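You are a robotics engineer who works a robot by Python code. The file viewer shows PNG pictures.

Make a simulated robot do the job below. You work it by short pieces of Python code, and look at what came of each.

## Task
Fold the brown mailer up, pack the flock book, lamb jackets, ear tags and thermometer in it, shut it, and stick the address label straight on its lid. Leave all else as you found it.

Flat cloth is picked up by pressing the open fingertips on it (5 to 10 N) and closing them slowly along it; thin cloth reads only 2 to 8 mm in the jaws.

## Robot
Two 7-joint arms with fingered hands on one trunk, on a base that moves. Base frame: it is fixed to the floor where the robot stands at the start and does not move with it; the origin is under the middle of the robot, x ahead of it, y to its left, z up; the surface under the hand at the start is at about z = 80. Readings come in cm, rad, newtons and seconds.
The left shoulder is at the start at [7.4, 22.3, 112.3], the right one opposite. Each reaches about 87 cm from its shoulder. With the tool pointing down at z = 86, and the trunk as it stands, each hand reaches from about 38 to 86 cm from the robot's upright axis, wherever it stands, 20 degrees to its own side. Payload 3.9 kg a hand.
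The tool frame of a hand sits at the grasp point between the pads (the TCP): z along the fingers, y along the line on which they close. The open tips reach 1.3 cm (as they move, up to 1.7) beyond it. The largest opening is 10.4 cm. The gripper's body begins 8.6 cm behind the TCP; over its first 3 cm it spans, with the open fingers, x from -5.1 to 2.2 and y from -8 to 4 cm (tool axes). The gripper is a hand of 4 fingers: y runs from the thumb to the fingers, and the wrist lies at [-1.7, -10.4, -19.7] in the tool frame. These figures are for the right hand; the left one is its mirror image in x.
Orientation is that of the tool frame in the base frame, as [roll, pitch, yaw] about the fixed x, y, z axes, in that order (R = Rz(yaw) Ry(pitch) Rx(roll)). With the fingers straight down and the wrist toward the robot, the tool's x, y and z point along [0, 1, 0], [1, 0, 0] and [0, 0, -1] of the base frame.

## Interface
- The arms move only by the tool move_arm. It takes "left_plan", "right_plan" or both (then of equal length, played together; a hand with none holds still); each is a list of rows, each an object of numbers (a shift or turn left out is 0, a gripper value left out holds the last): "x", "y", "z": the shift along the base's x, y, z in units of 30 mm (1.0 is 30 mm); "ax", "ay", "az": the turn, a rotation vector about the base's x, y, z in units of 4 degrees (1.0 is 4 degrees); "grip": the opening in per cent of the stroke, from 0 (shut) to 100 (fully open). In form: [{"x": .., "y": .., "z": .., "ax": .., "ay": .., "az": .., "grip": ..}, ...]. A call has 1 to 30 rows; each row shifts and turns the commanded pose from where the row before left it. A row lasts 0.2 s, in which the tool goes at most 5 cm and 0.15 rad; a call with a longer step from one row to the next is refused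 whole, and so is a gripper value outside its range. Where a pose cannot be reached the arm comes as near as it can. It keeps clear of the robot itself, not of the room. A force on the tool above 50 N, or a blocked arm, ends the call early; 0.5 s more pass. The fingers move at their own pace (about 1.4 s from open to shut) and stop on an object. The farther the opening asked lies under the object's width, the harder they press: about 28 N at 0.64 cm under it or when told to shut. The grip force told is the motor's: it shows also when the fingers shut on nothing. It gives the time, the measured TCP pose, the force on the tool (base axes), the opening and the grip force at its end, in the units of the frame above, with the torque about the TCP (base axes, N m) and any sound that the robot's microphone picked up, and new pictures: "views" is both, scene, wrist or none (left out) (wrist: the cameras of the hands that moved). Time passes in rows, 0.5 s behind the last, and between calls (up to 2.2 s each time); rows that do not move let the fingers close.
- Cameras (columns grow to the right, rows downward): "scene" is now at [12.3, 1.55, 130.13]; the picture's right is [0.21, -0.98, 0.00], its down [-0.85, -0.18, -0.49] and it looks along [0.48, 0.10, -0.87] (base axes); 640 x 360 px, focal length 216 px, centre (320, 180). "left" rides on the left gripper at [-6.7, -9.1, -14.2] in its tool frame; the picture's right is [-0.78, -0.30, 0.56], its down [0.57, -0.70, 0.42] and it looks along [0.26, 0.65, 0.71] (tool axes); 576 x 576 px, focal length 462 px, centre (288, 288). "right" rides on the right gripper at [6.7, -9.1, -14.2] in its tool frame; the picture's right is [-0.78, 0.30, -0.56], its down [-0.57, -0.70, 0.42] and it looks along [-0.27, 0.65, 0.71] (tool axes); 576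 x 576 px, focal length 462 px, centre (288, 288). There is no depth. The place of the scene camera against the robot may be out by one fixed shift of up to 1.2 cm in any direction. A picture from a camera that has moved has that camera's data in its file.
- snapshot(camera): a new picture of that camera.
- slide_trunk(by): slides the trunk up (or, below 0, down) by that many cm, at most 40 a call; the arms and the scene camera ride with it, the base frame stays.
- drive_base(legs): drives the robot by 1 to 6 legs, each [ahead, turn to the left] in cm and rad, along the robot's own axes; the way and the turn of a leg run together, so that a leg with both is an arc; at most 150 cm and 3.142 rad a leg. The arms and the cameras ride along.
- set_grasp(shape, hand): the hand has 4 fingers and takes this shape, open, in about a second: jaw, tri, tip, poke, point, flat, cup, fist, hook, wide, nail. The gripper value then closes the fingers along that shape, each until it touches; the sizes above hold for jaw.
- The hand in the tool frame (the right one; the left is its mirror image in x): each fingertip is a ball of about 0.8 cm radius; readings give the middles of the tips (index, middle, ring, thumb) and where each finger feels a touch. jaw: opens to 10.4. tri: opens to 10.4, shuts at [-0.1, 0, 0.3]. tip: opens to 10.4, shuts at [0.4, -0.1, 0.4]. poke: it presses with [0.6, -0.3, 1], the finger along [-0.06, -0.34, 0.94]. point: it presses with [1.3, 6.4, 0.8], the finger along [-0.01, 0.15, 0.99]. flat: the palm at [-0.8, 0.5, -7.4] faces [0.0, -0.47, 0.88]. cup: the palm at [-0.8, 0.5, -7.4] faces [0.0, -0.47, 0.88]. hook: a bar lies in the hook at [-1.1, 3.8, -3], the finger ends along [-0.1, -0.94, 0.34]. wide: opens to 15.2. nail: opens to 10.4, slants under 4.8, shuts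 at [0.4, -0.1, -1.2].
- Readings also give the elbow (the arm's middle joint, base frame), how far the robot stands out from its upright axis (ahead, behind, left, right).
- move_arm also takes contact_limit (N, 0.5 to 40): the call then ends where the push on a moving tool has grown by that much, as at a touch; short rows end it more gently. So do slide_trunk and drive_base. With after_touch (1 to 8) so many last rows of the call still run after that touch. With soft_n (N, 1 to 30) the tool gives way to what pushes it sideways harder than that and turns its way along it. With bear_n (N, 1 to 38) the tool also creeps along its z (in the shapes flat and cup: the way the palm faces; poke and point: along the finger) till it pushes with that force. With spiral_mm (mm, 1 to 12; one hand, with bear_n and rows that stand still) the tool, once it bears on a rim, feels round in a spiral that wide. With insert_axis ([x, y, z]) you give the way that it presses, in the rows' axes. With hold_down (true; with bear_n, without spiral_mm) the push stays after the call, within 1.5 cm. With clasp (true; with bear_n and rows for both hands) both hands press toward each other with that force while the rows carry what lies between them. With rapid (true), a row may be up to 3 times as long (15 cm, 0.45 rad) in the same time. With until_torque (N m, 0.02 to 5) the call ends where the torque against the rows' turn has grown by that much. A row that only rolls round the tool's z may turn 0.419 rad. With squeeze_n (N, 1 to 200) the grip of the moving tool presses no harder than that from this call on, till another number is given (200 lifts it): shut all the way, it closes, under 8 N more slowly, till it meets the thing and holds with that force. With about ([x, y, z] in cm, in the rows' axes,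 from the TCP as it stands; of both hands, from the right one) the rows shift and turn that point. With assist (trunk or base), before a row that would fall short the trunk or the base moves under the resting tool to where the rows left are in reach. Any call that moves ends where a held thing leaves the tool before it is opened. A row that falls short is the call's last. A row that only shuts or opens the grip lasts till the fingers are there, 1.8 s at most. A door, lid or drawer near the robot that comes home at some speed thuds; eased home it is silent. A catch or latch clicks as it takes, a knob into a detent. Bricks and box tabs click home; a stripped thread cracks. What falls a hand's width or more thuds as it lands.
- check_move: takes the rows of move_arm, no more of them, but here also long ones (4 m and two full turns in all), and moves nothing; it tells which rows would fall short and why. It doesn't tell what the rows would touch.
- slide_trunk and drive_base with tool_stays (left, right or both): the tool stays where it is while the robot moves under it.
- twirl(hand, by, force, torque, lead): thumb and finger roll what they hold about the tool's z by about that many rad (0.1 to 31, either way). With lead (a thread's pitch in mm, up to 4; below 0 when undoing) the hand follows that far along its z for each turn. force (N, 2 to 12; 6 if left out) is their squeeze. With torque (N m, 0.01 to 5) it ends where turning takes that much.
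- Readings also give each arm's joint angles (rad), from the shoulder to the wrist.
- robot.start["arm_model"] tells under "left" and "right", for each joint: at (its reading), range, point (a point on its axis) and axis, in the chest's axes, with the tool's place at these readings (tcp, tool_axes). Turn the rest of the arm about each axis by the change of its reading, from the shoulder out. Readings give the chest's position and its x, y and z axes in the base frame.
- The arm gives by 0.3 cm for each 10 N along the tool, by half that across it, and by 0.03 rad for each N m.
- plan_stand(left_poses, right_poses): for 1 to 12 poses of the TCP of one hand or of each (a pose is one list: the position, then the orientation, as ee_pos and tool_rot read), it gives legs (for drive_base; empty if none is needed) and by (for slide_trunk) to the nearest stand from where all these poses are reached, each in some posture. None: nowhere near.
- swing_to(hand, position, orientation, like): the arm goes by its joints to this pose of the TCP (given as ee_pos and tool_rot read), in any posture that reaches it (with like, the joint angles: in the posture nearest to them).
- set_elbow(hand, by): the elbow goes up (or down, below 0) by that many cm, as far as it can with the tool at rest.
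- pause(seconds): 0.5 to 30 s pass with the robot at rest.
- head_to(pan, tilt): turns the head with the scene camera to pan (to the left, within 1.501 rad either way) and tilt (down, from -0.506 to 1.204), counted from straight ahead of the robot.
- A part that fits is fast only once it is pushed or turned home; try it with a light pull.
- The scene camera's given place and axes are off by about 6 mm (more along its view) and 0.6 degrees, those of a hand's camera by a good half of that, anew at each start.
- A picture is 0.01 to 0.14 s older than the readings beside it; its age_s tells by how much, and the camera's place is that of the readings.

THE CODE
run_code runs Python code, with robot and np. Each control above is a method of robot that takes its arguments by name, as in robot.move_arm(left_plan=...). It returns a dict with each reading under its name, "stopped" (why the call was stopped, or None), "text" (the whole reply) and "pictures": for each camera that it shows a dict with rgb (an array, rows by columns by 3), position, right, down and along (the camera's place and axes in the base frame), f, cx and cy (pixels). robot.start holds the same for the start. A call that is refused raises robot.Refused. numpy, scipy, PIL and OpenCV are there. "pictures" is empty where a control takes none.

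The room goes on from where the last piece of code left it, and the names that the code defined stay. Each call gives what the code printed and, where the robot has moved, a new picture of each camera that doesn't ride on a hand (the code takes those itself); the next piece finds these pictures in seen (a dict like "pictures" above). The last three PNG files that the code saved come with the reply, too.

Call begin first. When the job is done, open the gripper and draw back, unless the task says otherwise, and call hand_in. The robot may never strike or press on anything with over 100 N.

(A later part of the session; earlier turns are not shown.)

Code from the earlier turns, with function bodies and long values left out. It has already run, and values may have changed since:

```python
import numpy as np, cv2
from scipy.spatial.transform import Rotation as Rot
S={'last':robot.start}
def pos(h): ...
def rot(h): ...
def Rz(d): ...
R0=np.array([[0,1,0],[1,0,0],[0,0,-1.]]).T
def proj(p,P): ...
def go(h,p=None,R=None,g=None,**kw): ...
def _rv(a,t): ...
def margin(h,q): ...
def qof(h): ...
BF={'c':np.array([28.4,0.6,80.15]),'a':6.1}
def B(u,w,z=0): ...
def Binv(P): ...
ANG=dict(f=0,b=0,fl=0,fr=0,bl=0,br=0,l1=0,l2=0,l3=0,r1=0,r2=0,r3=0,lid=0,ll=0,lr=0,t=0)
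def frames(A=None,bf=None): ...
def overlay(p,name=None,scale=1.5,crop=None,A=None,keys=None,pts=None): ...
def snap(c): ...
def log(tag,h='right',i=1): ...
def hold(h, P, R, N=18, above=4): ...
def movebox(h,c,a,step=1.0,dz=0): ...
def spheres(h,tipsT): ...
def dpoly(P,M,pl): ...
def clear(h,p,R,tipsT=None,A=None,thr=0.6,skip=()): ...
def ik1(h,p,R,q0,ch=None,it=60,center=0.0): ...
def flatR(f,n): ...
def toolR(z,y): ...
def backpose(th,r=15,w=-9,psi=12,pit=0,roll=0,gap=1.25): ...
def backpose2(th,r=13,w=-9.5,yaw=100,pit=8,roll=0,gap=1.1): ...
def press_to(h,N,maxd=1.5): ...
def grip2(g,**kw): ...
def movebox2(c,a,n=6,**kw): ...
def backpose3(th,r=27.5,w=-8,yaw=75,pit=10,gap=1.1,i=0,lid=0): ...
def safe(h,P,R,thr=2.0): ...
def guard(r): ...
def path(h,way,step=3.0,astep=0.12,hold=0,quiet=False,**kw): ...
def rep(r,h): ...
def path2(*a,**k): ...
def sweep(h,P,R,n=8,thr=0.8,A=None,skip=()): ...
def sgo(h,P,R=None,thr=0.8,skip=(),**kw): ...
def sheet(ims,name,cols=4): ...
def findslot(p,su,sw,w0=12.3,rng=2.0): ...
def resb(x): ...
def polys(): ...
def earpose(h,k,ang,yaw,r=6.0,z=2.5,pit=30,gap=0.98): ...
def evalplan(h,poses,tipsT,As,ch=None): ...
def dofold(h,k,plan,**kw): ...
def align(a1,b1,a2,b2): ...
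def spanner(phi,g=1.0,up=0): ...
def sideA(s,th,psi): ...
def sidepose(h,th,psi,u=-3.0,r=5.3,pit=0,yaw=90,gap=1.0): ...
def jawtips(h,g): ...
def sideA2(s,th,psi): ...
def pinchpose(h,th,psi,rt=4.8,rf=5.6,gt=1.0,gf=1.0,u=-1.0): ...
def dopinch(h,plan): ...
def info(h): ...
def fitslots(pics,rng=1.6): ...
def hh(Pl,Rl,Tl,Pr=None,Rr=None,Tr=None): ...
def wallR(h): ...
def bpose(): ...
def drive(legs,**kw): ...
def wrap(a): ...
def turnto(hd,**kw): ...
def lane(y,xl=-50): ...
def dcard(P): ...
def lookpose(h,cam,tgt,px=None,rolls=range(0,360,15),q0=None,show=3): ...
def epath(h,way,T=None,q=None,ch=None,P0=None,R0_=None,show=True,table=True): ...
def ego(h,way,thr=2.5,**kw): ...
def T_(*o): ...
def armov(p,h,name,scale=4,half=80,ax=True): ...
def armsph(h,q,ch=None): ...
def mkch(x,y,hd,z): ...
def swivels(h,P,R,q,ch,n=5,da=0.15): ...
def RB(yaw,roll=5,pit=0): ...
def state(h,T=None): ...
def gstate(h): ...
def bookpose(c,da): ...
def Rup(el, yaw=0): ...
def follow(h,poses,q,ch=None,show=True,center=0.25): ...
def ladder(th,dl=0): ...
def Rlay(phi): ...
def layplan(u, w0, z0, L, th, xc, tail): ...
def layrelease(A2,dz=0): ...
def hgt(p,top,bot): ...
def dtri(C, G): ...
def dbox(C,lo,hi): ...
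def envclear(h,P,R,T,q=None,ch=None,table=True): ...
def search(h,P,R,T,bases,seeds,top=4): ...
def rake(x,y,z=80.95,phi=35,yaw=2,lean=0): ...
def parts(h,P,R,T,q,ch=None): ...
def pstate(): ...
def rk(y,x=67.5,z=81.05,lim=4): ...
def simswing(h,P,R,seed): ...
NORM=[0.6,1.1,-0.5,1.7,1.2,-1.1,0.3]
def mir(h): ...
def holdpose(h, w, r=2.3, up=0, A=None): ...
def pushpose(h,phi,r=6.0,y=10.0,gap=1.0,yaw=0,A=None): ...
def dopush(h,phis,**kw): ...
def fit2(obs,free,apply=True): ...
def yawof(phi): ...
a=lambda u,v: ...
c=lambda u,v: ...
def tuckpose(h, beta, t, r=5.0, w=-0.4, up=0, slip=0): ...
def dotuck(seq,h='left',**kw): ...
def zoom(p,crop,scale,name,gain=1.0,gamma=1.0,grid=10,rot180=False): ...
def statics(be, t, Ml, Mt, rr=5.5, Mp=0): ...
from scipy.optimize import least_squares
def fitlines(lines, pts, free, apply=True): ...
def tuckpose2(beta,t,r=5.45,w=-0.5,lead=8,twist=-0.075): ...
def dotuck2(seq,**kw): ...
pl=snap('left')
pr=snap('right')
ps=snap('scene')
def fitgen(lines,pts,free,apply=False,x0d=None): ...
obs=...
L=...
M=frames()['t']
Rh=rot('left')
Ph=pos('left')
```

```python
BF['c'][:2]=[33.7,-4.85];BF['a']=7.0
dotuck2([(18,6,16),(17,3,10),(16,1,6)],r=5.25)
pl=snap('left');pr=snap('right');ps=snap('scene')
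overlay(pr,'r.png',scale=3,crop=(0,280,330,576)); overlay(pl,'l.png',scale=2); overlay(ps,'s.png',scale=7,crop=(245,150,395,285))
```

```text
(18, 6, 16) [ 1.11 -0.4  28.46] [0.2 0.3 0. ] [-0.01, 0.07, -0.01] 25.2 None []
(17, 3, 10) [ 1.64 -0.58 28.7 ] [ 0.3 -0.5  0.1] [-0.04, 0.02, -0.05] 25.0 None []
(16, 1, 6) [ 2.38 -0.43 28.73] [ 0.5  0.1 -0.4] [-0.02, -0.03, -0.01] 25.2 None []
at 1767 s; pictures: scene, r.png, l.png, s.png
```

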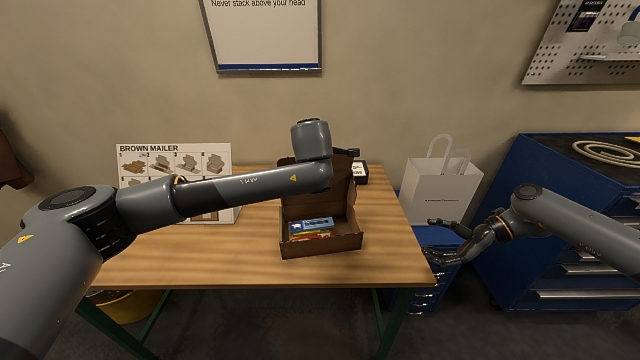

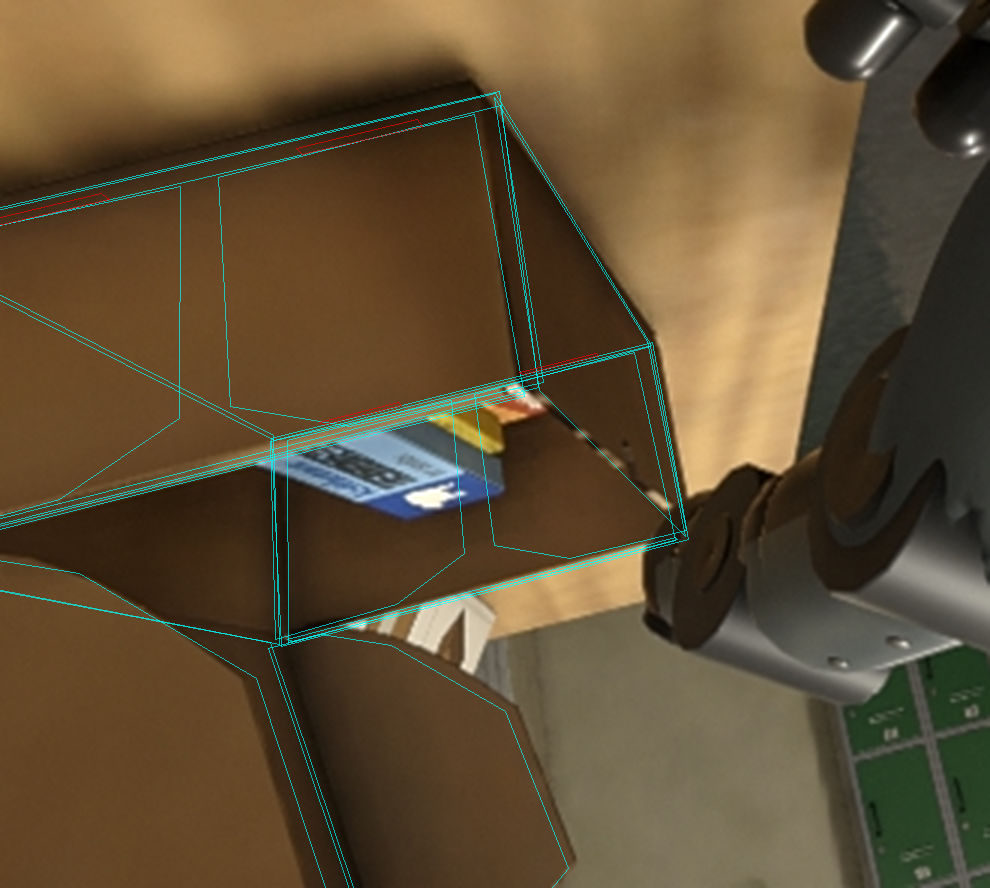

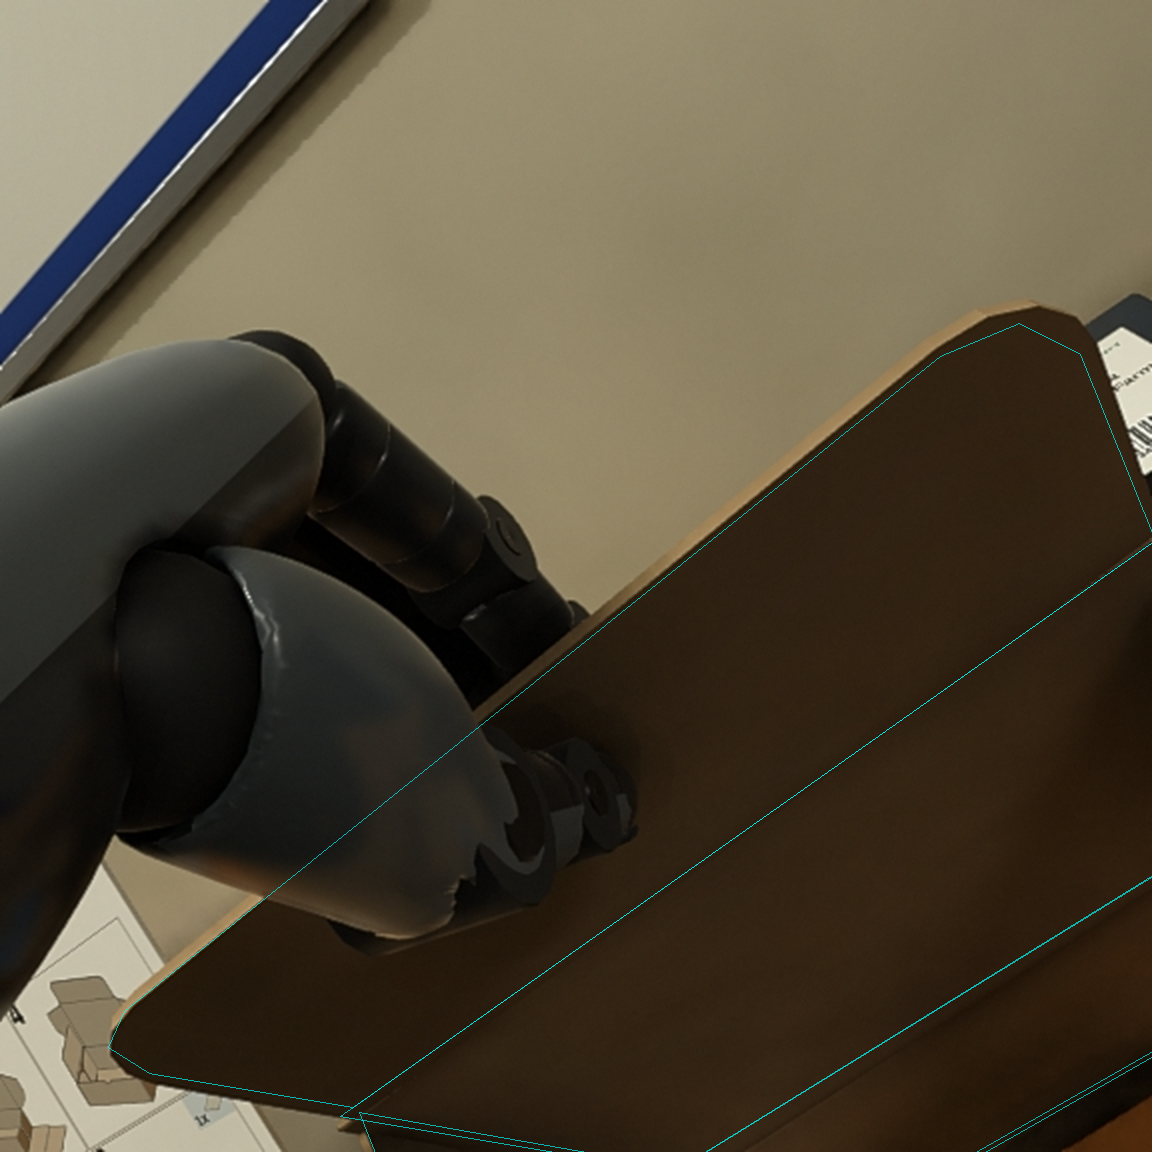

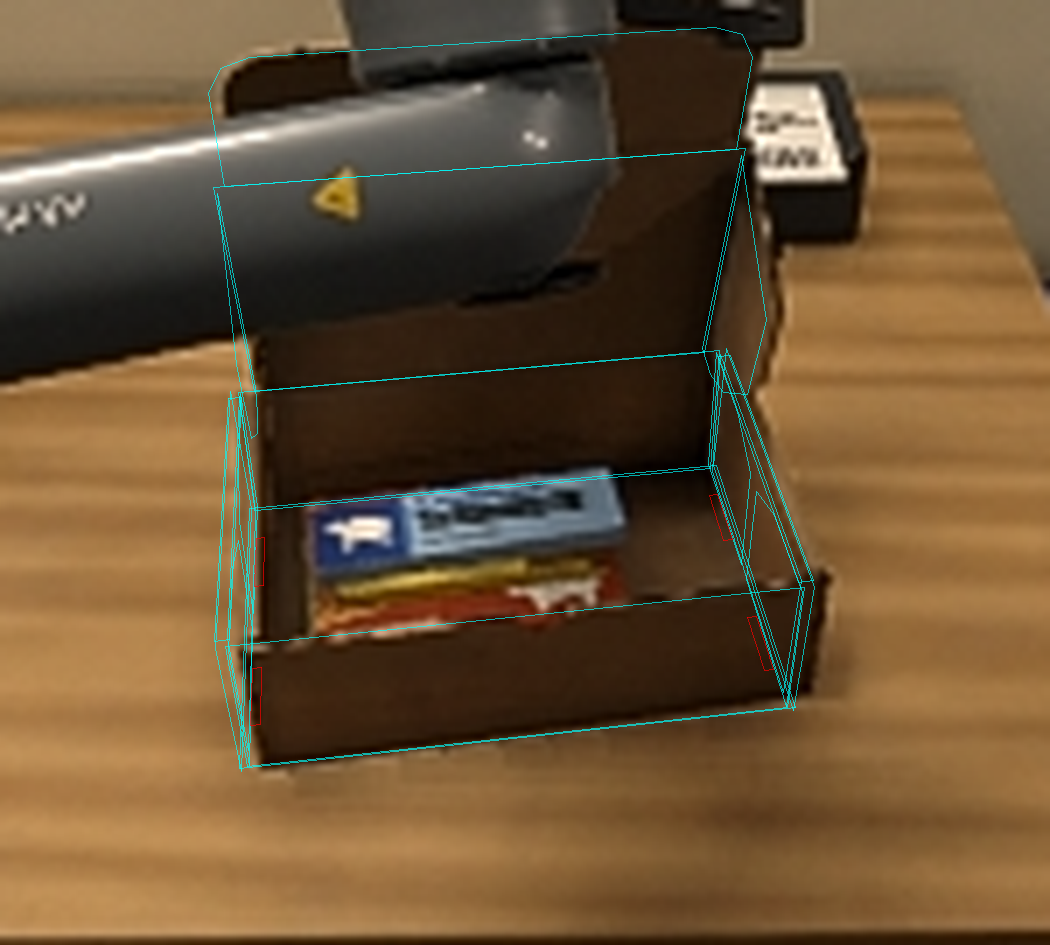

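```python
BOXOBS=False
def tiltR(yaw,psi):
    # hand pointing down, leaning forward (along yaw) by psi
    return Rz(yaw)@_rv(np.array([0,1.,0]),np.radians(-psi))@R0
def tuckgeo(be,t,r,off):
    b=np.radians(be);a=np.radians(be+t);C=np.array([8.29,8.3])+15.85*np.array([-np.sin(b),np.cos(b)])
    return C+r*np.array([-np.sin(a),np.cos(a)])+off*np.array([np.cos(a),np.sin(a)])
def closepose(be,t,r,psi,g,w=0.5,h='left',off=0.9):
    R=tiltR(BF['a'],psi);c=tuckgeo(be,t,r,off);T=jawtips(h,g)
    return B(c[0],w,c[1])-R@T[3],R
def blockpose(dy,psi,w=0.5,z=6.0,gap=0.0,h='right'):
    R=tiltR(BF['a']+180+dy,psi);T=jawtips(h,0);d=Rz(BF['a'])[:,0]
    W=T@R.T;i=np.argmin(W@d)
    ub=8.3+z*0.017
    return B(ub+0.8+gap,w,z)-W[i],R
print(R0, tiltR(0,30))
BF0={'c':BF['c'].copy(),'a':BF['a']}
NL=qof('left');NR=NL*np.array([1,1,1,1,1,1,1]);print(NORM, [ (j['range']) for j in robot.start['arm_model']['right']['joints']] if 'joints' in robot.start['arm_model']['right'] else robot.start['arm_model']['right'].keys())
print(spheres('right',jawtips('right',0)))
```

```text
[[ 0.  1.  0.]
 [ 1.  0.  0.]
 [ 0.  0. -1.]] [[ 0.    0.87  0.5 ]
 [ 1.    0.    0.  ]
 [ 0.    0.5  -0.87]]
[0.6, 1.1, -0.5, 1.7, 1.2, -1.1, 0.3] dict_keys(['at', 'range', 'point', 'axis', 'slides', 'tcp', 'tool_axes'])
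[('idxT', array([0.72, 0.82, 0.38]), 0.85), ('idxD', array([ 0.84,  2.63, -1.22]), 1.05), ('idxP', array([ 0.98,  3.57, -3.47]), 1.2), ('idxK', array([ 1.2,  2.9, -7.4]), 1.4), ('midT', array([-1.1 ,  0.82,  0.4 ]), 0.85), ('midD', array([-1.1 ,  2.63, -1.21]), 1.05), ('midP', array([-1.1 ,  3.57, -3.46]), 1.2), ('midK', array([-1.1,  2.9, -7.4]), 1.4), ('ringT', array([-3.  ,  0.82,  0.  ]), 0.85), ('ringD', array([-3.1 ,  2.79, -1.44]), 1.05), ('ringP', array([-3.22,  3.77, -3.56]), 1.2), ('ringK', array([-3.4,  2.9, -7.4]), 1.4), ('palm', array([ 0.3,  0.3, -9.6]), 2.1), ('palm', array([  0.3,  -3. , -11.6]), 2.1), ('palm', array([-2.8,  0.3, -9.6]), 2.1), ('palm', array([ -2.8,  -3. , -11.6]), 2.1), ('thT', array([ 0.  , -0.88,  0.3 ]), 0.9), ('thD', array([ 0.24, -2.5 , -2.64]), 1.2), ('thP', array([ 0.52, -3.65, -6.07]), 1.7), ('thK', array([ 0.8, -3.6, -9.5]), 2.0), ('flange', array([ -1.7,  -7.1, -15.3]), 3.3), ('wrist', array([ -1.7, -10.4, -19.7]), 5.2), ('cam', array([  6.9,  -9.7, -14.9]), 2.2), ('camarm', array([  3.5,  -8.5, -14.9]), 1.2)]
at 1767 s; pictures: none, as the robot has not moved
```

```python
import itertools,time
def Tposes():
    return [tuckpose2(be,t,r=5.25,lead=ld,twist=0.075) for be,t,ld in [(16,1,6),(14,20,12),(12,40,8),(8,60,4),(5,80,-2),(3,100,-12)]]
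def Cposes():
    return [closepose(be,t,5.0,ps_,g) for be,t,ps_,g in [(20,62,-5,100),(40,72,0,100),(52,90,15,80),(58,106,25,65),(68,106,31,60)]]
NLs=[np.array([1.36,0.74,-1.17,1.78,0.59,-1.38,1.38]),np.array(NORM)]
res=[];t0=time.time()
for a,(cx,cy),bx,by,cz in itertools.product([-30,-50,-70,-90],[(34,-6)],[-33,-24,-16],[-5.5,-14],[118,128]):
    BF['a']=a;BF['c'][:2]=[cx,cy];ch=mkch(bx,by,0,cz)
    TPs=Tposes();CPs=Cposes()
    q,e=ik1('left',*TPs[0],NLs[0],ch,center=0.3);mm,me,q2=follow('left',TPs,q,ch,show=False)
    ec=envclear('left',*TPs[-1],jawtips('left',0),q2,ch)
    q,e=ik1('left',*CPs[0],NLs[0],ch,center=0.3);mc,ce,q3=follow('left',CPs,q,ch,show=False)
    best=(-9,)
    for dy in [0,-25,-50]:
        for psi in [35,55]:
            P,R=blockpose(dy,psi);q,e=ik1('right',P,R,np.array(NORM),ch,center=0.3)
            s=margin('right',q) if e<3e-3 else -e
            if s>best[0]: best=(round(s,2),dy,psi,envclear('right',P,R,jawtips('right',0),q,ch)['table'])
    print(a,bx,by,cz,'T %.2f %.3f'%(mm,me),ec['table'],ec['card'][0],'C %.2f %.3f'%(mc,ce),'B',best)
BF['c']=BF0['c'].copy();BF['a']=BF0['a'];print(time.time()-t0)
```

```text
-30 -33 -5.5 118 T 0.22 0.000 (6.3, 'cap') 26.9 C 0.63 0.000 B (np.float64(-0.32), -50, 35, (4.3, 'thT'))
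-30 -33 -5.5 128 T 0.23 0.000 (7.2, 'cap') 26.9 C 0.80 0.000 B (np.float64(-0.42), -50, 35, (4.3, 'thT'))
-30 -33 -14 118 T 0.42 0.000 (5.7, 'cap') 26.9 C 0.57 0.000 B (np.float64(-0.32), -50, 35, (4.3, 'thT'))
-30 -33 -14 128 T 0.42 0.000 (6.5, 'cap') 26.9 C 0.72 0.000 B (np.float64(-0.42), -50, 35, (4.3, 'thT'))
-30 -24 -5.5 118 T 0.20 0.000 (6.1, 'cap') 26.9 C 0.31 0.000 B (np.float64(-0.09), -50, 35, (4.3, 'thT'))
-30 -24 -5.5 128 T 0.22 0.000 (7.1, 'cap') 26.9 C 0.49 0.000 B (np.float64(-0.21), -50, 35, (4.3, 'thT'))
-30 -24 -14 118 T 0.26 0.000 (5.2, 'cap') 26.9 C 0.24 0.000 B (np.float64(-0.09), -50, 35, (4.3, 'thT'))
-30 -24 -14 128 T 0.36 0.000 (6.1, 'cap') 26.9 C 0.42 0.000 B (np.float64(-0.2), -50, 35, (4.3, 'thT'))
-30 -16 -5.5 118 T 0.08 0.000 (5.8, 'cap') 21.2 C 0.06 0.000 B (0.55, -50, 35, (4.3, 'thT'))
-30 -16 -5.5 128 T 0.20 0.000 (6.4, 'cap') 21.1 C 0.26 0.000 B (np.float64(-0.0), -50, 35, (4.3, 'thT'))
-30 -16 -14 118 T 0.00 0.000 (6.9, 'cap') 21.2 C 0.00 0.000 B (0.67, -50, 35, (4.3, 'thT'))
-30 -16 -14 128 T 0.11 0.000 (7.2, 'cap') 21.2 C 0.19 0.000 B (np.float64(-0.01), -50, 35, (4.3, 'thT'))
-50 -33 -5.5 118 T 0.71 0.000 (7.0, 'cap') 21.2 C 0.71 0.000 B (np.float64(-0.11), -50, 35, (4.3, 'thT'))
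-50 -33 -5.5 128 T 0.70 0.000 (6.9, 'cap') 21.2 C 0.88 0.000 B (np.float64(-0.21), -50, 35, (4.3, 'thT'))
-50 -33 -14 118 T 0.44 0.000 (7.3, 'wrist') 21.2 C 0.68 0.000 B (np.float64(-0.1), -50, 35, (4.3, 'thT'))
-50 -33 -14 128 T 0.42 0.000 (7.3, 'wrist') 21.2 C 0.83 0.000 B (np.float64(-0.21), -50, 35, (4.3, 'thT'))
-50 -24 -5.5 118 T 0.39 0.000 (6.0, 'cap') 21.2 C 0.39 0.000 B (0.8, -50, 35, (4.3, 'thT'))
-50 -24 -5.5 128 T 0.50 0.000 (6.4, 'cap') 21.2 C 0.54 0.000 B (0.58, -50, 35, (4.3, 'thT'))
-50 -24 -14 118 T 0.32 0.000 (6.8, 'cap') 21.2 C 0.34 0.000 B (0.8, -50, 35, (4.3, 'thT'))
-50 -24 -14 128 T 0.42 0.000 (6.7, 'cap') 21.2 C 0.48 0.000 B (0.62, -50, 35, (4.3, 'thT'))
-50 -16 -5.5 118 T 0.13 0.000 (5.2, 'cap') 21.2 C 0.12 0.000 B (0.91, -50, 35, (4.3, 'thT'))
-50 -16 -5.5 128 T 0.24 0.000 (5.7, 'cap') 21.2 C 0.30 0.000 B (0.88, -50, 35, (4.3, 'thT'))
-50 -16 -14 118 T 0.06 0.000 (5.5, 'cap') 21.2 C 0.07 0.000 B (0.89, -50, 35, (4.3, 'thT'))
-50 -16 -14 128 T 0.16 0.000 (5.6, 'cap') 21.2 C 0.24 0.000 B (0.82, -50, 35, (4.3, 'thT'))
-70 -33 -5.5 118 T 0.43 0.000 (7.3, 'wrist') 16.0 C 0.78 0.000 B (0.91, -50, 35, (4.3, 'thT'))
-70 -33 -5.5 128 T 0.15 0.046 (7.3, 'wrist') 15.6 C 0.82 0.000 B (0.7, -50, 35, (4.3, 'thT'))
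-70 -33 -14 118 T 0.53 0.000 (7.3, 'wrist') 16.0 C 0.75 0.000 B (0.86, -50, 35, (4.3, 'thT'))
-70 -33 -14 128 T 0.14 0.041 (7.3, 'wrist') 16.0 C 0.87 0.000 B (0.64, -50, 35, (4.3, 'thT'))
-70 -24 -5.5 118 T 0.46 0.000 (7.3, 'wrist') 16.0 C 0.58 0.000 B (0.83, -50, 35, (4.3, 'thT'))
-70 -24 -5.5 128 T 0.42 0.000 (7.3, 'wrist') 16.0 C 0.69 0.000 B (0.93, -50, 35, (4.3, 'thT'))
-70 -24 -14 118 T 0.52 0.000 (7.3, 'wrist') 16.0 C 0.59 0.000 B (0.99, -50, 55, (3.1, 'cap'))
-70 -24 -14 128 T 0.51 0.000 (7.3, 'wrist') 16.0 C 0.70 0.000 B (1.01, -50, 55, (2.5, 'cap'))
-70 -16 -5.5 118 T 0.23 0.000 (7.3, 'wrist') 16.0 C 0.26 0.000 B (0.81, -25, 35, (4.3, 'thT'))
-70 -16 -5.5 128 T 0.28 0.000 (7.3, 'wrist') 16.0 C 0.38 0.000 B (1.09, -50, 55, (3.0, 'cap'))
-70 -16 -14 118 T 0.27 0.000 (7.3, 'wrist') 16.0 C 0.26 0.000 B (0.85, -25, 35, (4.3, 'thT'))
-70 -16 -14 128 T 0.29 0.000 (7.3, 'wrist') 16.0 C 0.37 0.000 B (1.04, -50, 55, (3.3, 'wrist'))
-90 -33 -5.5 118 T 0.21 0.051 (7.3, 'wrist') 12.3 C 0.62 0.000 B (0.97, -50, 55, (3.3, 'wrist'))
-90 -33 -5.5 128 T 0.16 0.180 (7.3, 'wrist') 12.3 C 0.49 0.049 B (1.11, -50, 35, (4.3, 'thT'))
-90 -33 -14 118 T 0.10 0.054 (7.3, 'wrist') 12.3 C 0.55 0.000 B (0.91, -50, 35, (4.3, 'thT'))
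-90 -33 -14 128 T 0.00 0.185 (7.0, 'cap') 12.3 C 0.06 0.073 B (0.85, -50, 35, (4.3, 'thT'))
-90 -24 -5.5 118 T 0.48 0.000 (7.3, 'wrist') 12.3 C 0.76 0.000 B (0.78, -25, 55, (3.3, 'wrist'))
-90 -24 -5.5 128 T 0.34 0.000 (4.5, 'cap') 12.3 C 0.82 0.000 B (1.0, -50, 55, (3.3, 'wrist'))
-90 -24 -14 118 T 0.42 0.000 (7.3, 'wrist') 12.3 C 0.68 0.000 B (0.81, 0, 35, (4.4, 'thT'))
-90 -24 -14 128 T 0.23 0.000 (4.2, 'cap') 12.3 C 0.73 0.000 B (1.01, -25, 55, (2.3, 'cap'))
-90 -16 -5.5 118 T 0.51 0.000 (7.3, 'wrist') 12.3 C 0.52 0.000 B (0.76, 0, 35, (4.4, 'thT'))
-90 -16 -5.5 128 T 0.46 0.000 (7.3, 'wrist') 11.6 C 0.58 0.000 B (0.78, -50, 55, (3.3, 'wrist'))
-90 -16 -14 118 T 0.47 0.000 (7.3, 'wrist') 12.3 C 0.49 0.000 B (0.72, 0, 35, (4.4, 'thT'))
-90 -16 -14 128 T 0.34 0.000 (7.3, 'wrist') 12.0 C 0.52 0.000 B (1.01, -25, 55, (3.3, 'wrist'))
30.29798460006714
at 1767 s; pictures: none, as the robot has not moved
```

```python
def turnbox(da,dxy=(0,0),n=4,piv=(1.5,1.0),dz=0.0,be=16,t=1,ld=6):
    c0=B(piv[0],piv[1],0);a0=BF['a']
    for s in np.linspace(0,1,n+1)[1:]:
        BF['a']=a0+da*s;BF['c']=c0+np.array([dxy[0]*s,dxy[1]*s,0])-Rz(BF['a'])@np.array([piv[0],piv[1],0])
        P,R=tuckpose2(be,t,r=5.25,lead=ld,twist=0.075);go('left',P+[0,0,dz],R,step=0.5,astep=0.03,hold=3,quiet=True);r=S['last']
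        print(round(BF['a'],1),np.round(np.array(r['left_mean force'])@Rz(BF['a']),1),r['left_wrist_torque'],r['left_gripper_force'],r['left_opening'],r['stopped'])
turnbox(-20,dz=0.1)
pl=snap('left');pr=snap('right');ps=snap('scene')
overlay(pr,'r.png',scale=3,crop=(0,280,330,576)); overlay(pl,'l.png',scale=2); overlay(ps,'s.png',scale=7,crop=(245,150,395,285))
```

```text
2.0 [ 0.  -0.1 -0.3] [-0.07, 0.01, 0.06] 24.8 0.01 None
-3.0 [-0.6 -1.1  0.2] [-0.03, 0.02, 0.07] 25.1 0.01 None
-8.0 [-1.  -1.6  2.6] [-0.04, 0.02, 0.17] 25.4 0.01 None
-13.0 [0.1 0.5 0.1] [-0.02, 0.01, 0.11] 24.9 0.01 None
at 1774 s; pictures: scene, r.png, l.png, s.png
```

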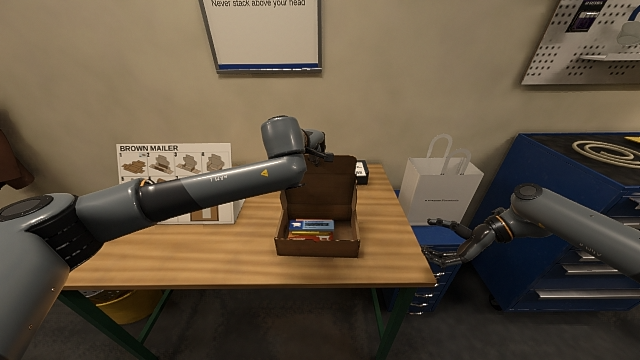

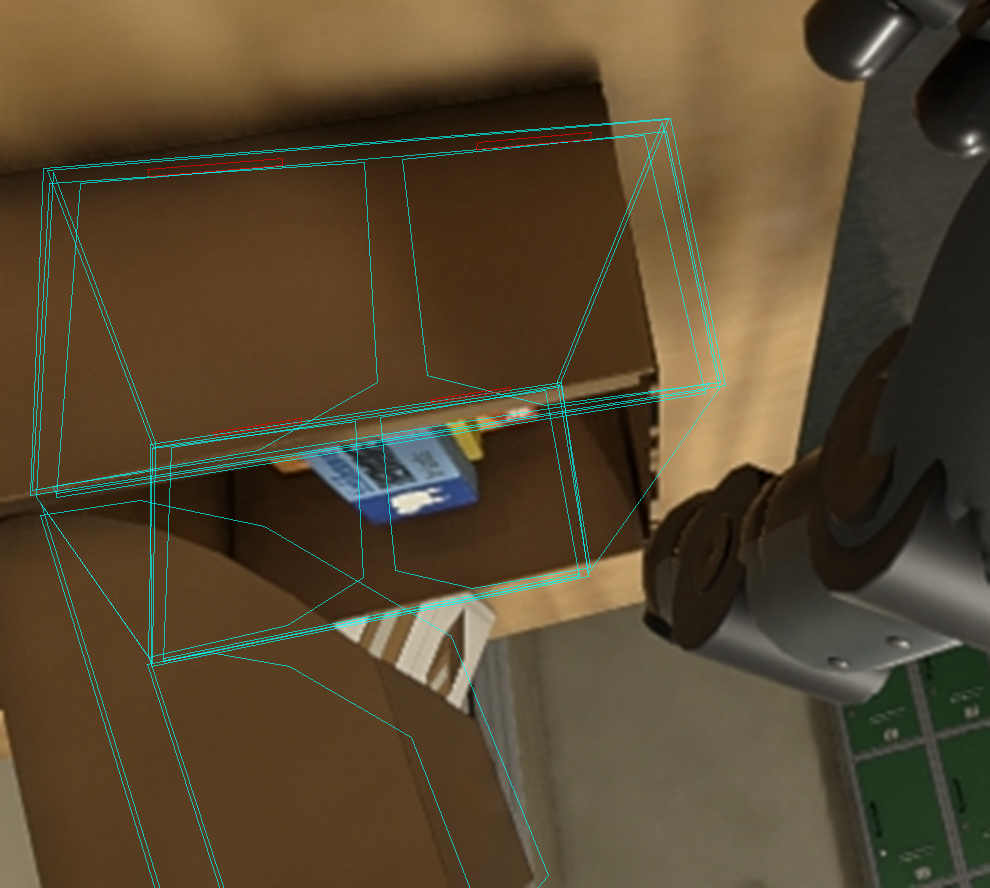

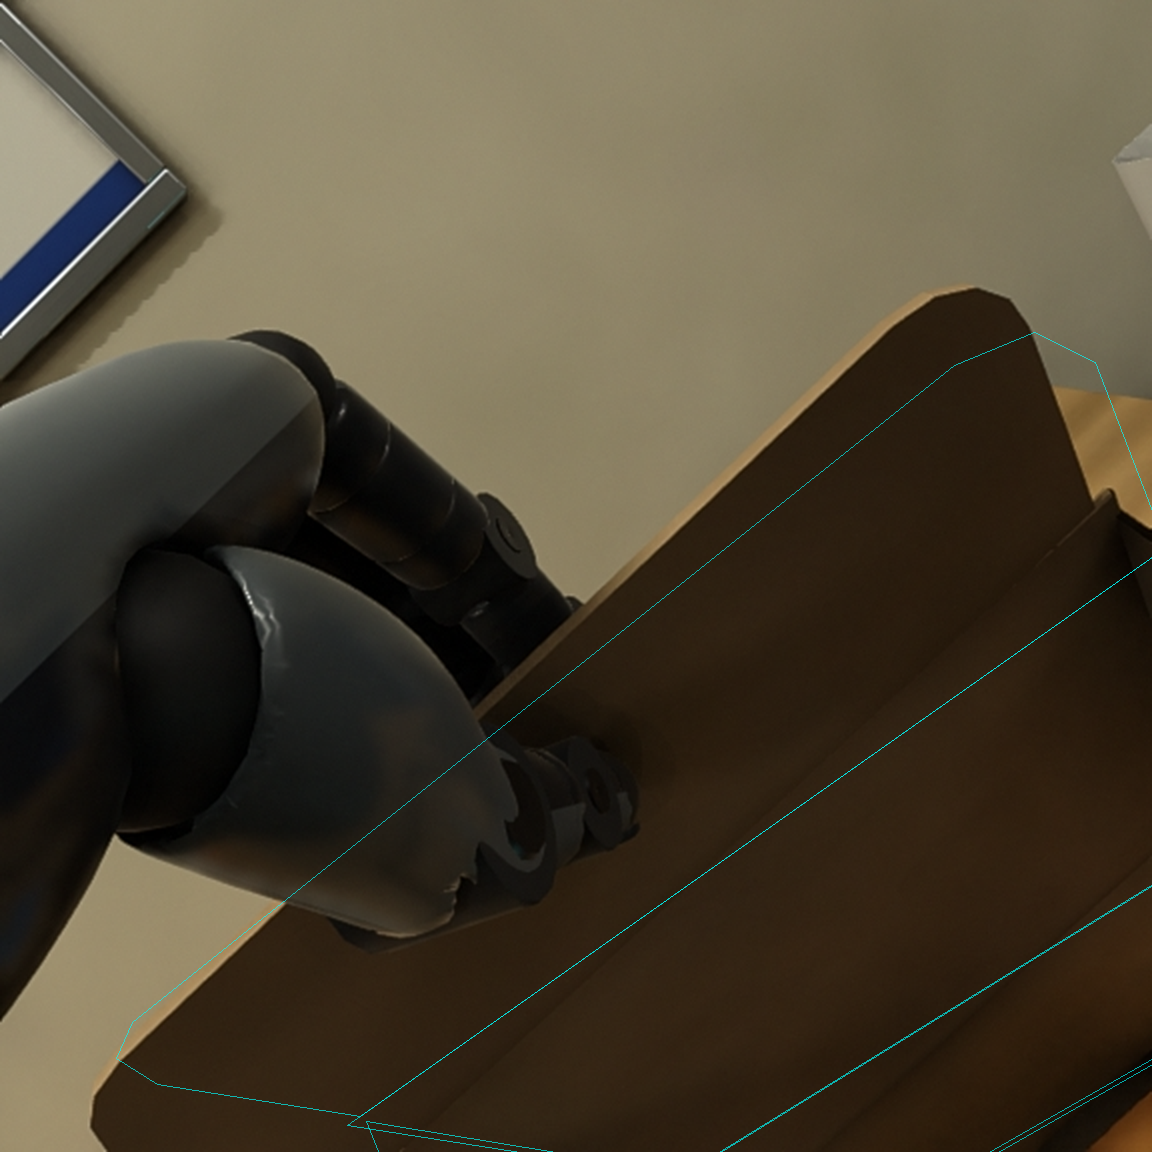

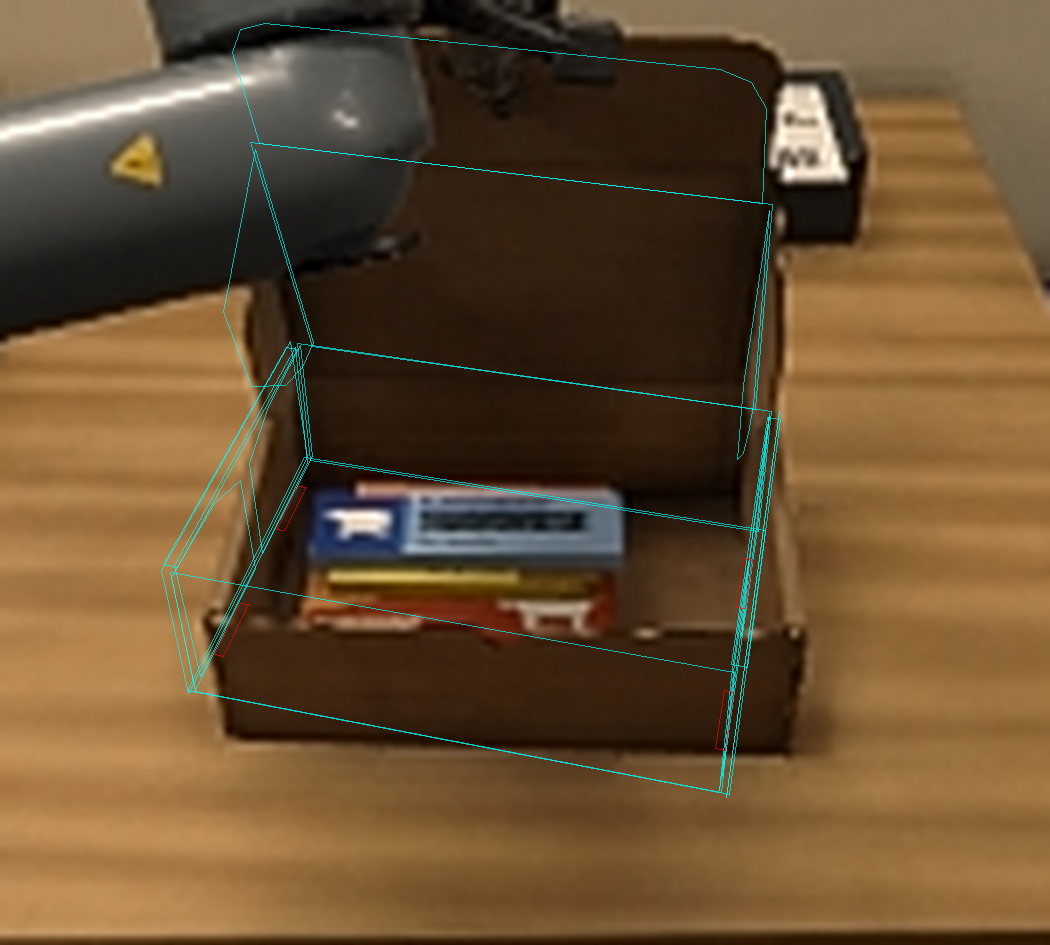

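```python
c0=B(1.5,1.0,0);BF['a']=-2.0;BF['c'][:2]=[33.85,-5.3]
for tw in (0.2,0.27,0.32):
    P,R=tuckpose2(16,1,r=5.25,lead=6,twist=tw); print(tw,P-pos('left'),np.degrees(Rot.from_matrix(R@rot('left').T).as_rotvec()))
def turnbox(da,dxy=(0,0),n=4,piv=(2.0,0.3),dz=0.0,be=16,t=1,ld=6,tw=0.27):
    c0=B(piv[0],piv[1],0);a0=BF['a']
    for s in np.linspace(0,1,n+1)[1:]:
        BF['a']=a0+da*s;BF['c']=c0+np.array([dxy[0]*s,dxy[1]*s,0])-Rz(BF['a'])@np.array([piv[0],piv[1],0])
        P,R=tuckpose2(be,t,r=5.25,lead=ld,twist=tw);go('left',P+[0,0,dz],R,step=0.5,astep=0.03,hold=3,quiet=True);r=S['last']
        print(round(BF['a'],1),np.round(np.array(r['left_mean force'])@Rz(BF['a']),1),r['left_wrist_torque'],r['left_gripper_force'],r['left_opening'],r['stopped'],np.round(qof('left'),2))
turnbox(-30,dz=0.2,n=5)
pl=snap('left');pr=snap('right');ps=snap('scene')
overlay(pr,'r.png',scale=3,crop=(0,280,330,576)); overlay(pl,'l.png',scale=2); overlay(ps,'s.png',scale=7,crop=(245,150,395,285))
```

```text
0.2 [ 0.29 -0.32  0.01] [ 2.76 -0.71  4.49]
0.27 [ 0.29 -0.32  0.01] [ 4.3  -0.91  0.79]
0.32 [ 0.29 -0.32  0.01] [ 5.39 -1.06 -1.85]
-8.0 [ 0.4 -0.5  0.1] [-0.1, 0.02, 0.08] 25.0 0.01 None [ 1.33  0.84 -1.19  1.77  0.62 -0.97  1.03]
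-14.0 [-0.5 -1.2  0.2] [-0.08, 0.05, 0.07] 24.5 0.01 None [ 1.35  0.88 -1.22  1.76  0.7  -0.85  0.93]
-20.0 [-1.  -1.5  2.6] [-0.06, 0.02, 0.15] 25.0 0.01 None [ 1.35  0.91 -1.22  1.77  0.8  -0.76  0.82]
-26.0 [-0.9  0.2  2.4] [-0.06, 0.02, 0.2] 25.8 0.01 None [ 1.36  0.93 -1.23  1.74  0.94 -0.66  0.65]
-32.0 [ 0.2 -0.2 -0.1] [-0.01, 0.05, 0.09] 25.1 0.01 None [ 1.39  0.95 -1.24  1.73  1.13 -0.59  0.45]
at 1782 s; pictures: scene, r.png, l.png, s.png
```

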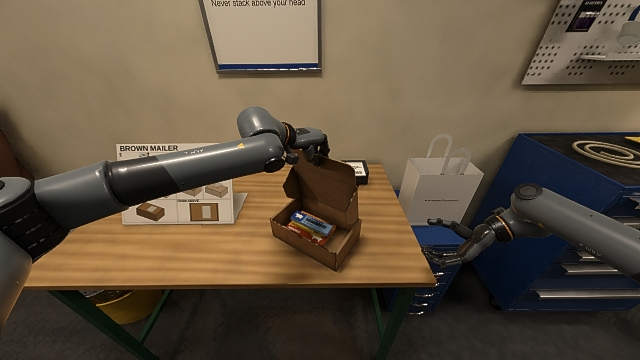

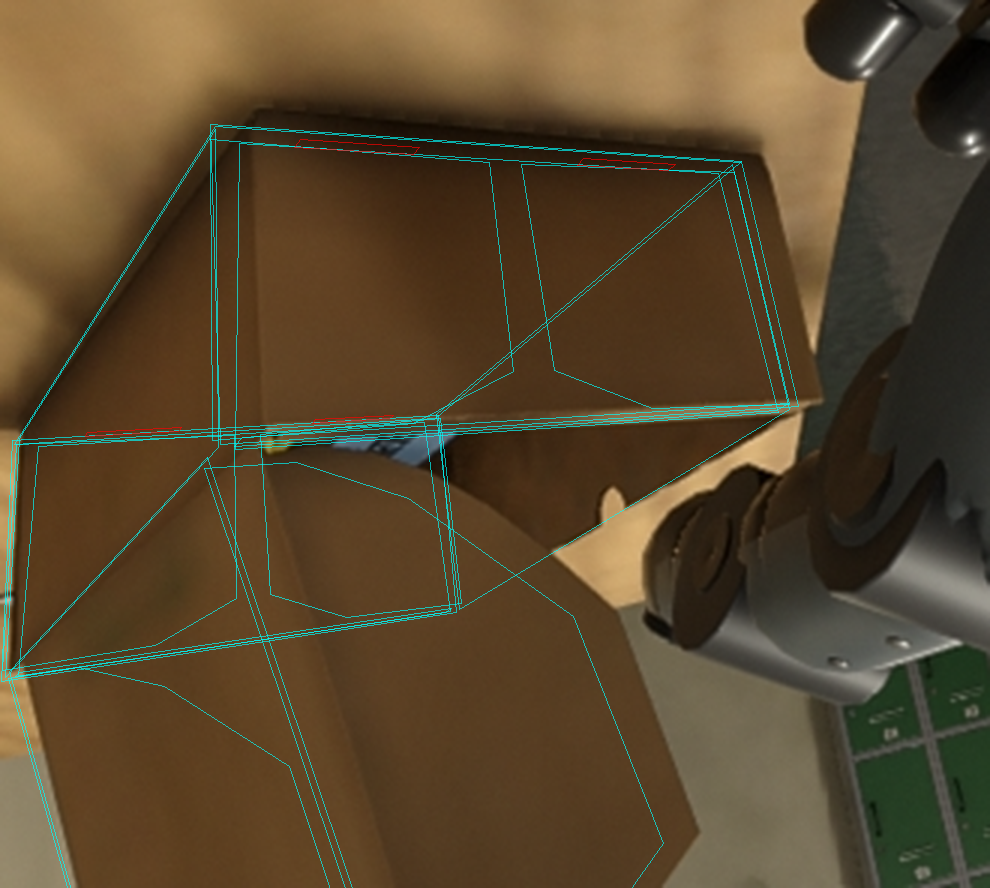

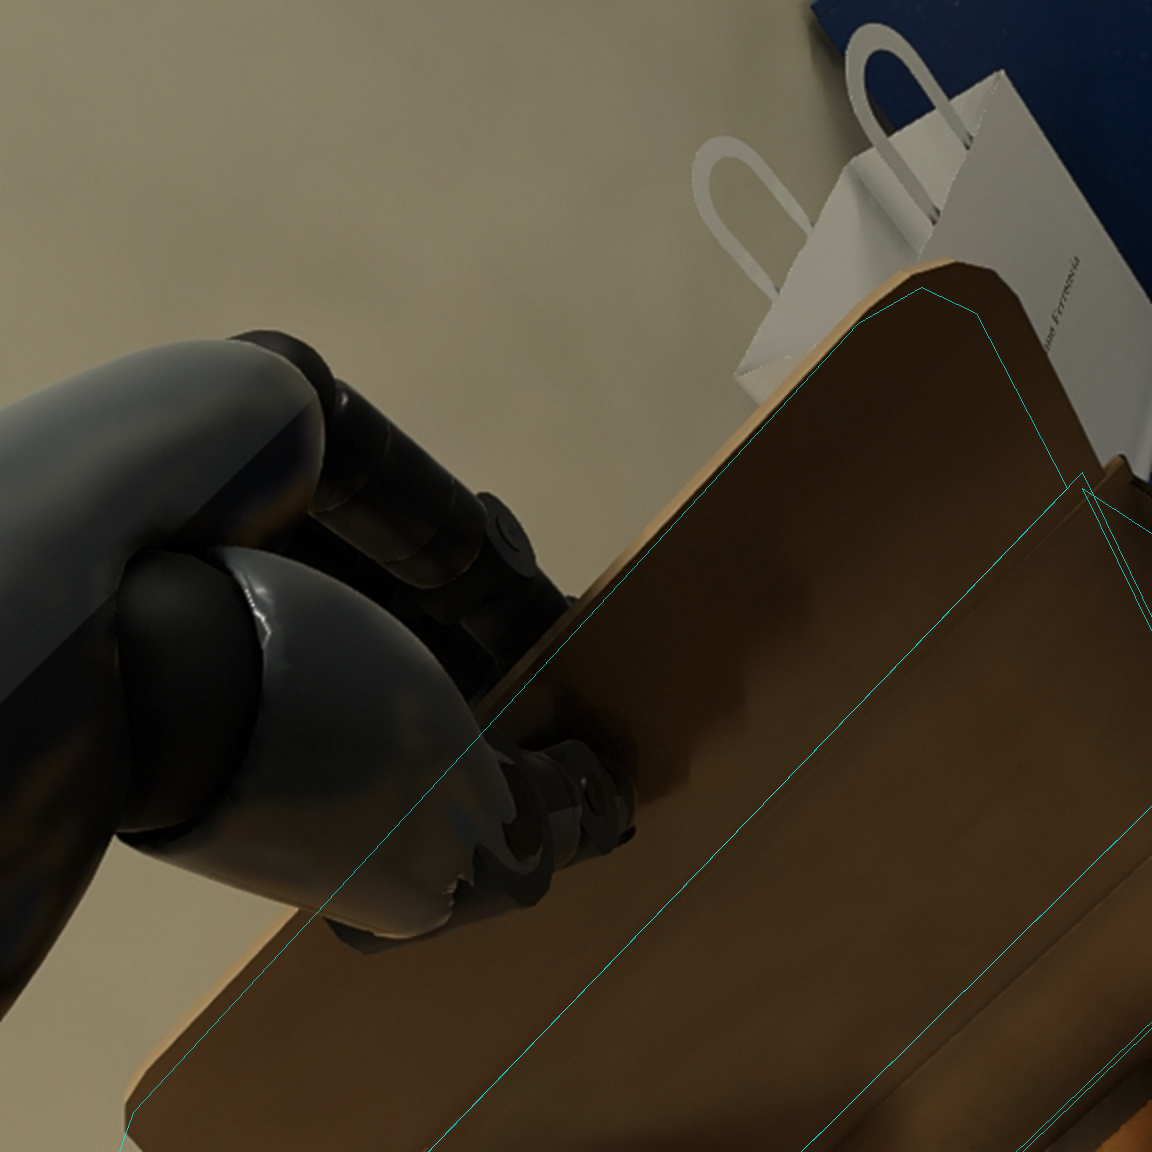

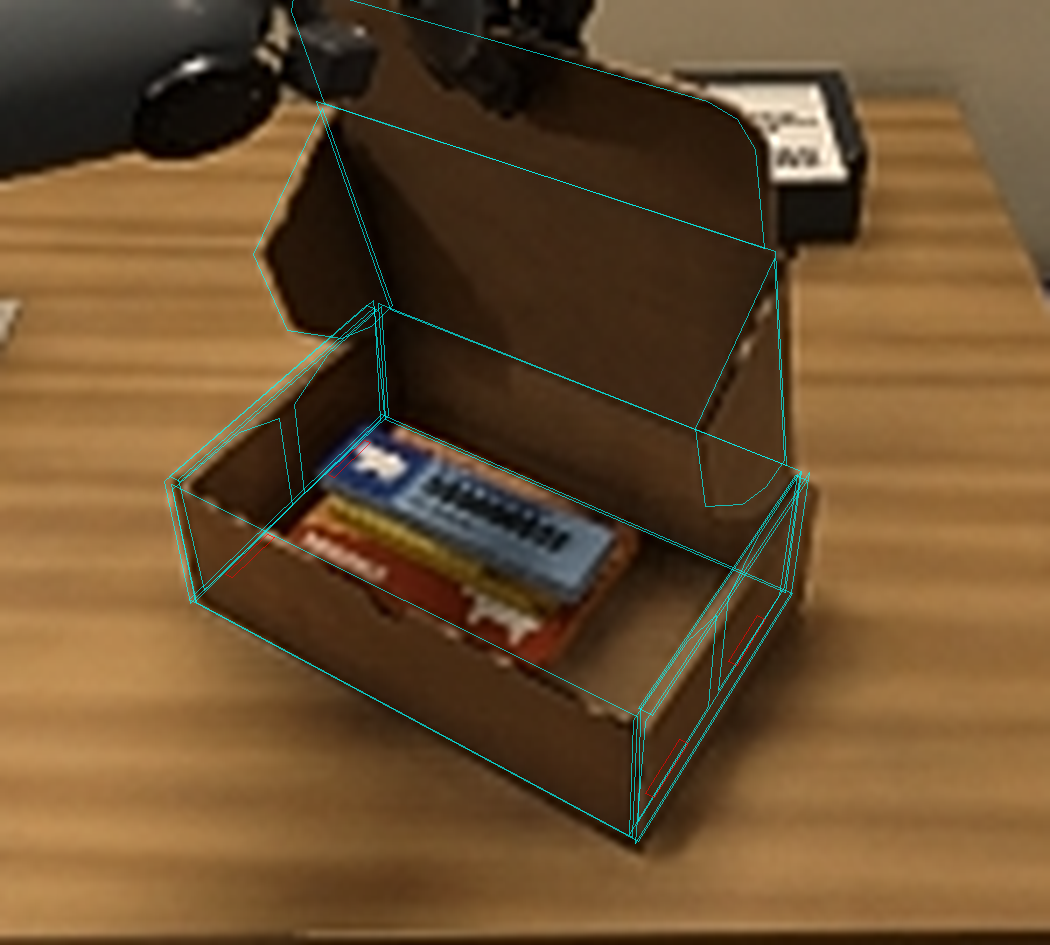

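```python
turnbox(-37,dxy=(0.5,-1.0),dz=0.2,n=6)
pl=snap('left');pr=snap('right');ps=snap('scene')
overlay(pr,'r.png',scale=3,crop=(0,280,330,576)); overlay(pl,'l.png',scale=2); overlay(ps,'s.png',scale=7,crop=(245,150,395,285))
```

```text
-38.2 [-0.1  0.3  0.3] [-0.02, 0.07, 0.18] 25.1 0.01 None [ 1.41  0.95 -1.23  1.69  1.36 -0.55  0.19]
-44.3 [-0.4 -0.2  0.1] [0.04, 0.07, 0.12] 25.2 0.01 None [ 1.41  0.92 -1.18  1.61  1.61 -0.59 -0.1 ]
-50.5 [-0.3  0.   0.3] [-0.02, 0.04, 0.22] 24.9 0.01 None [ 1.38  0.88 -1.09  1.53  1.78 -0.67 -0.36]
-56.7 [-0.7 -0.2  1. ] [-0.04, 0.04, 0.22] 25.4 0.01 None [ 1.34  0.82 -0.99  1.42  1.92 -0.8  -0.61]
-62.8 [-0.  -0.4  0.1] [0.01, 0.03, 0.05] 25.0 0.01 None [ 1.34  0.76 -0.93  1.3   2.   -0.92 -0.77]
-69.0 [-0.2 -0.1 -0.2] [0.06, 0.07, 0.13] 25.1 0.01 None [ 1.36  0.68 -0.88  1.16  2.05 -1.05 -0.92]
at 1792 s; pictures: scene, r.png, l.png, s.png
```

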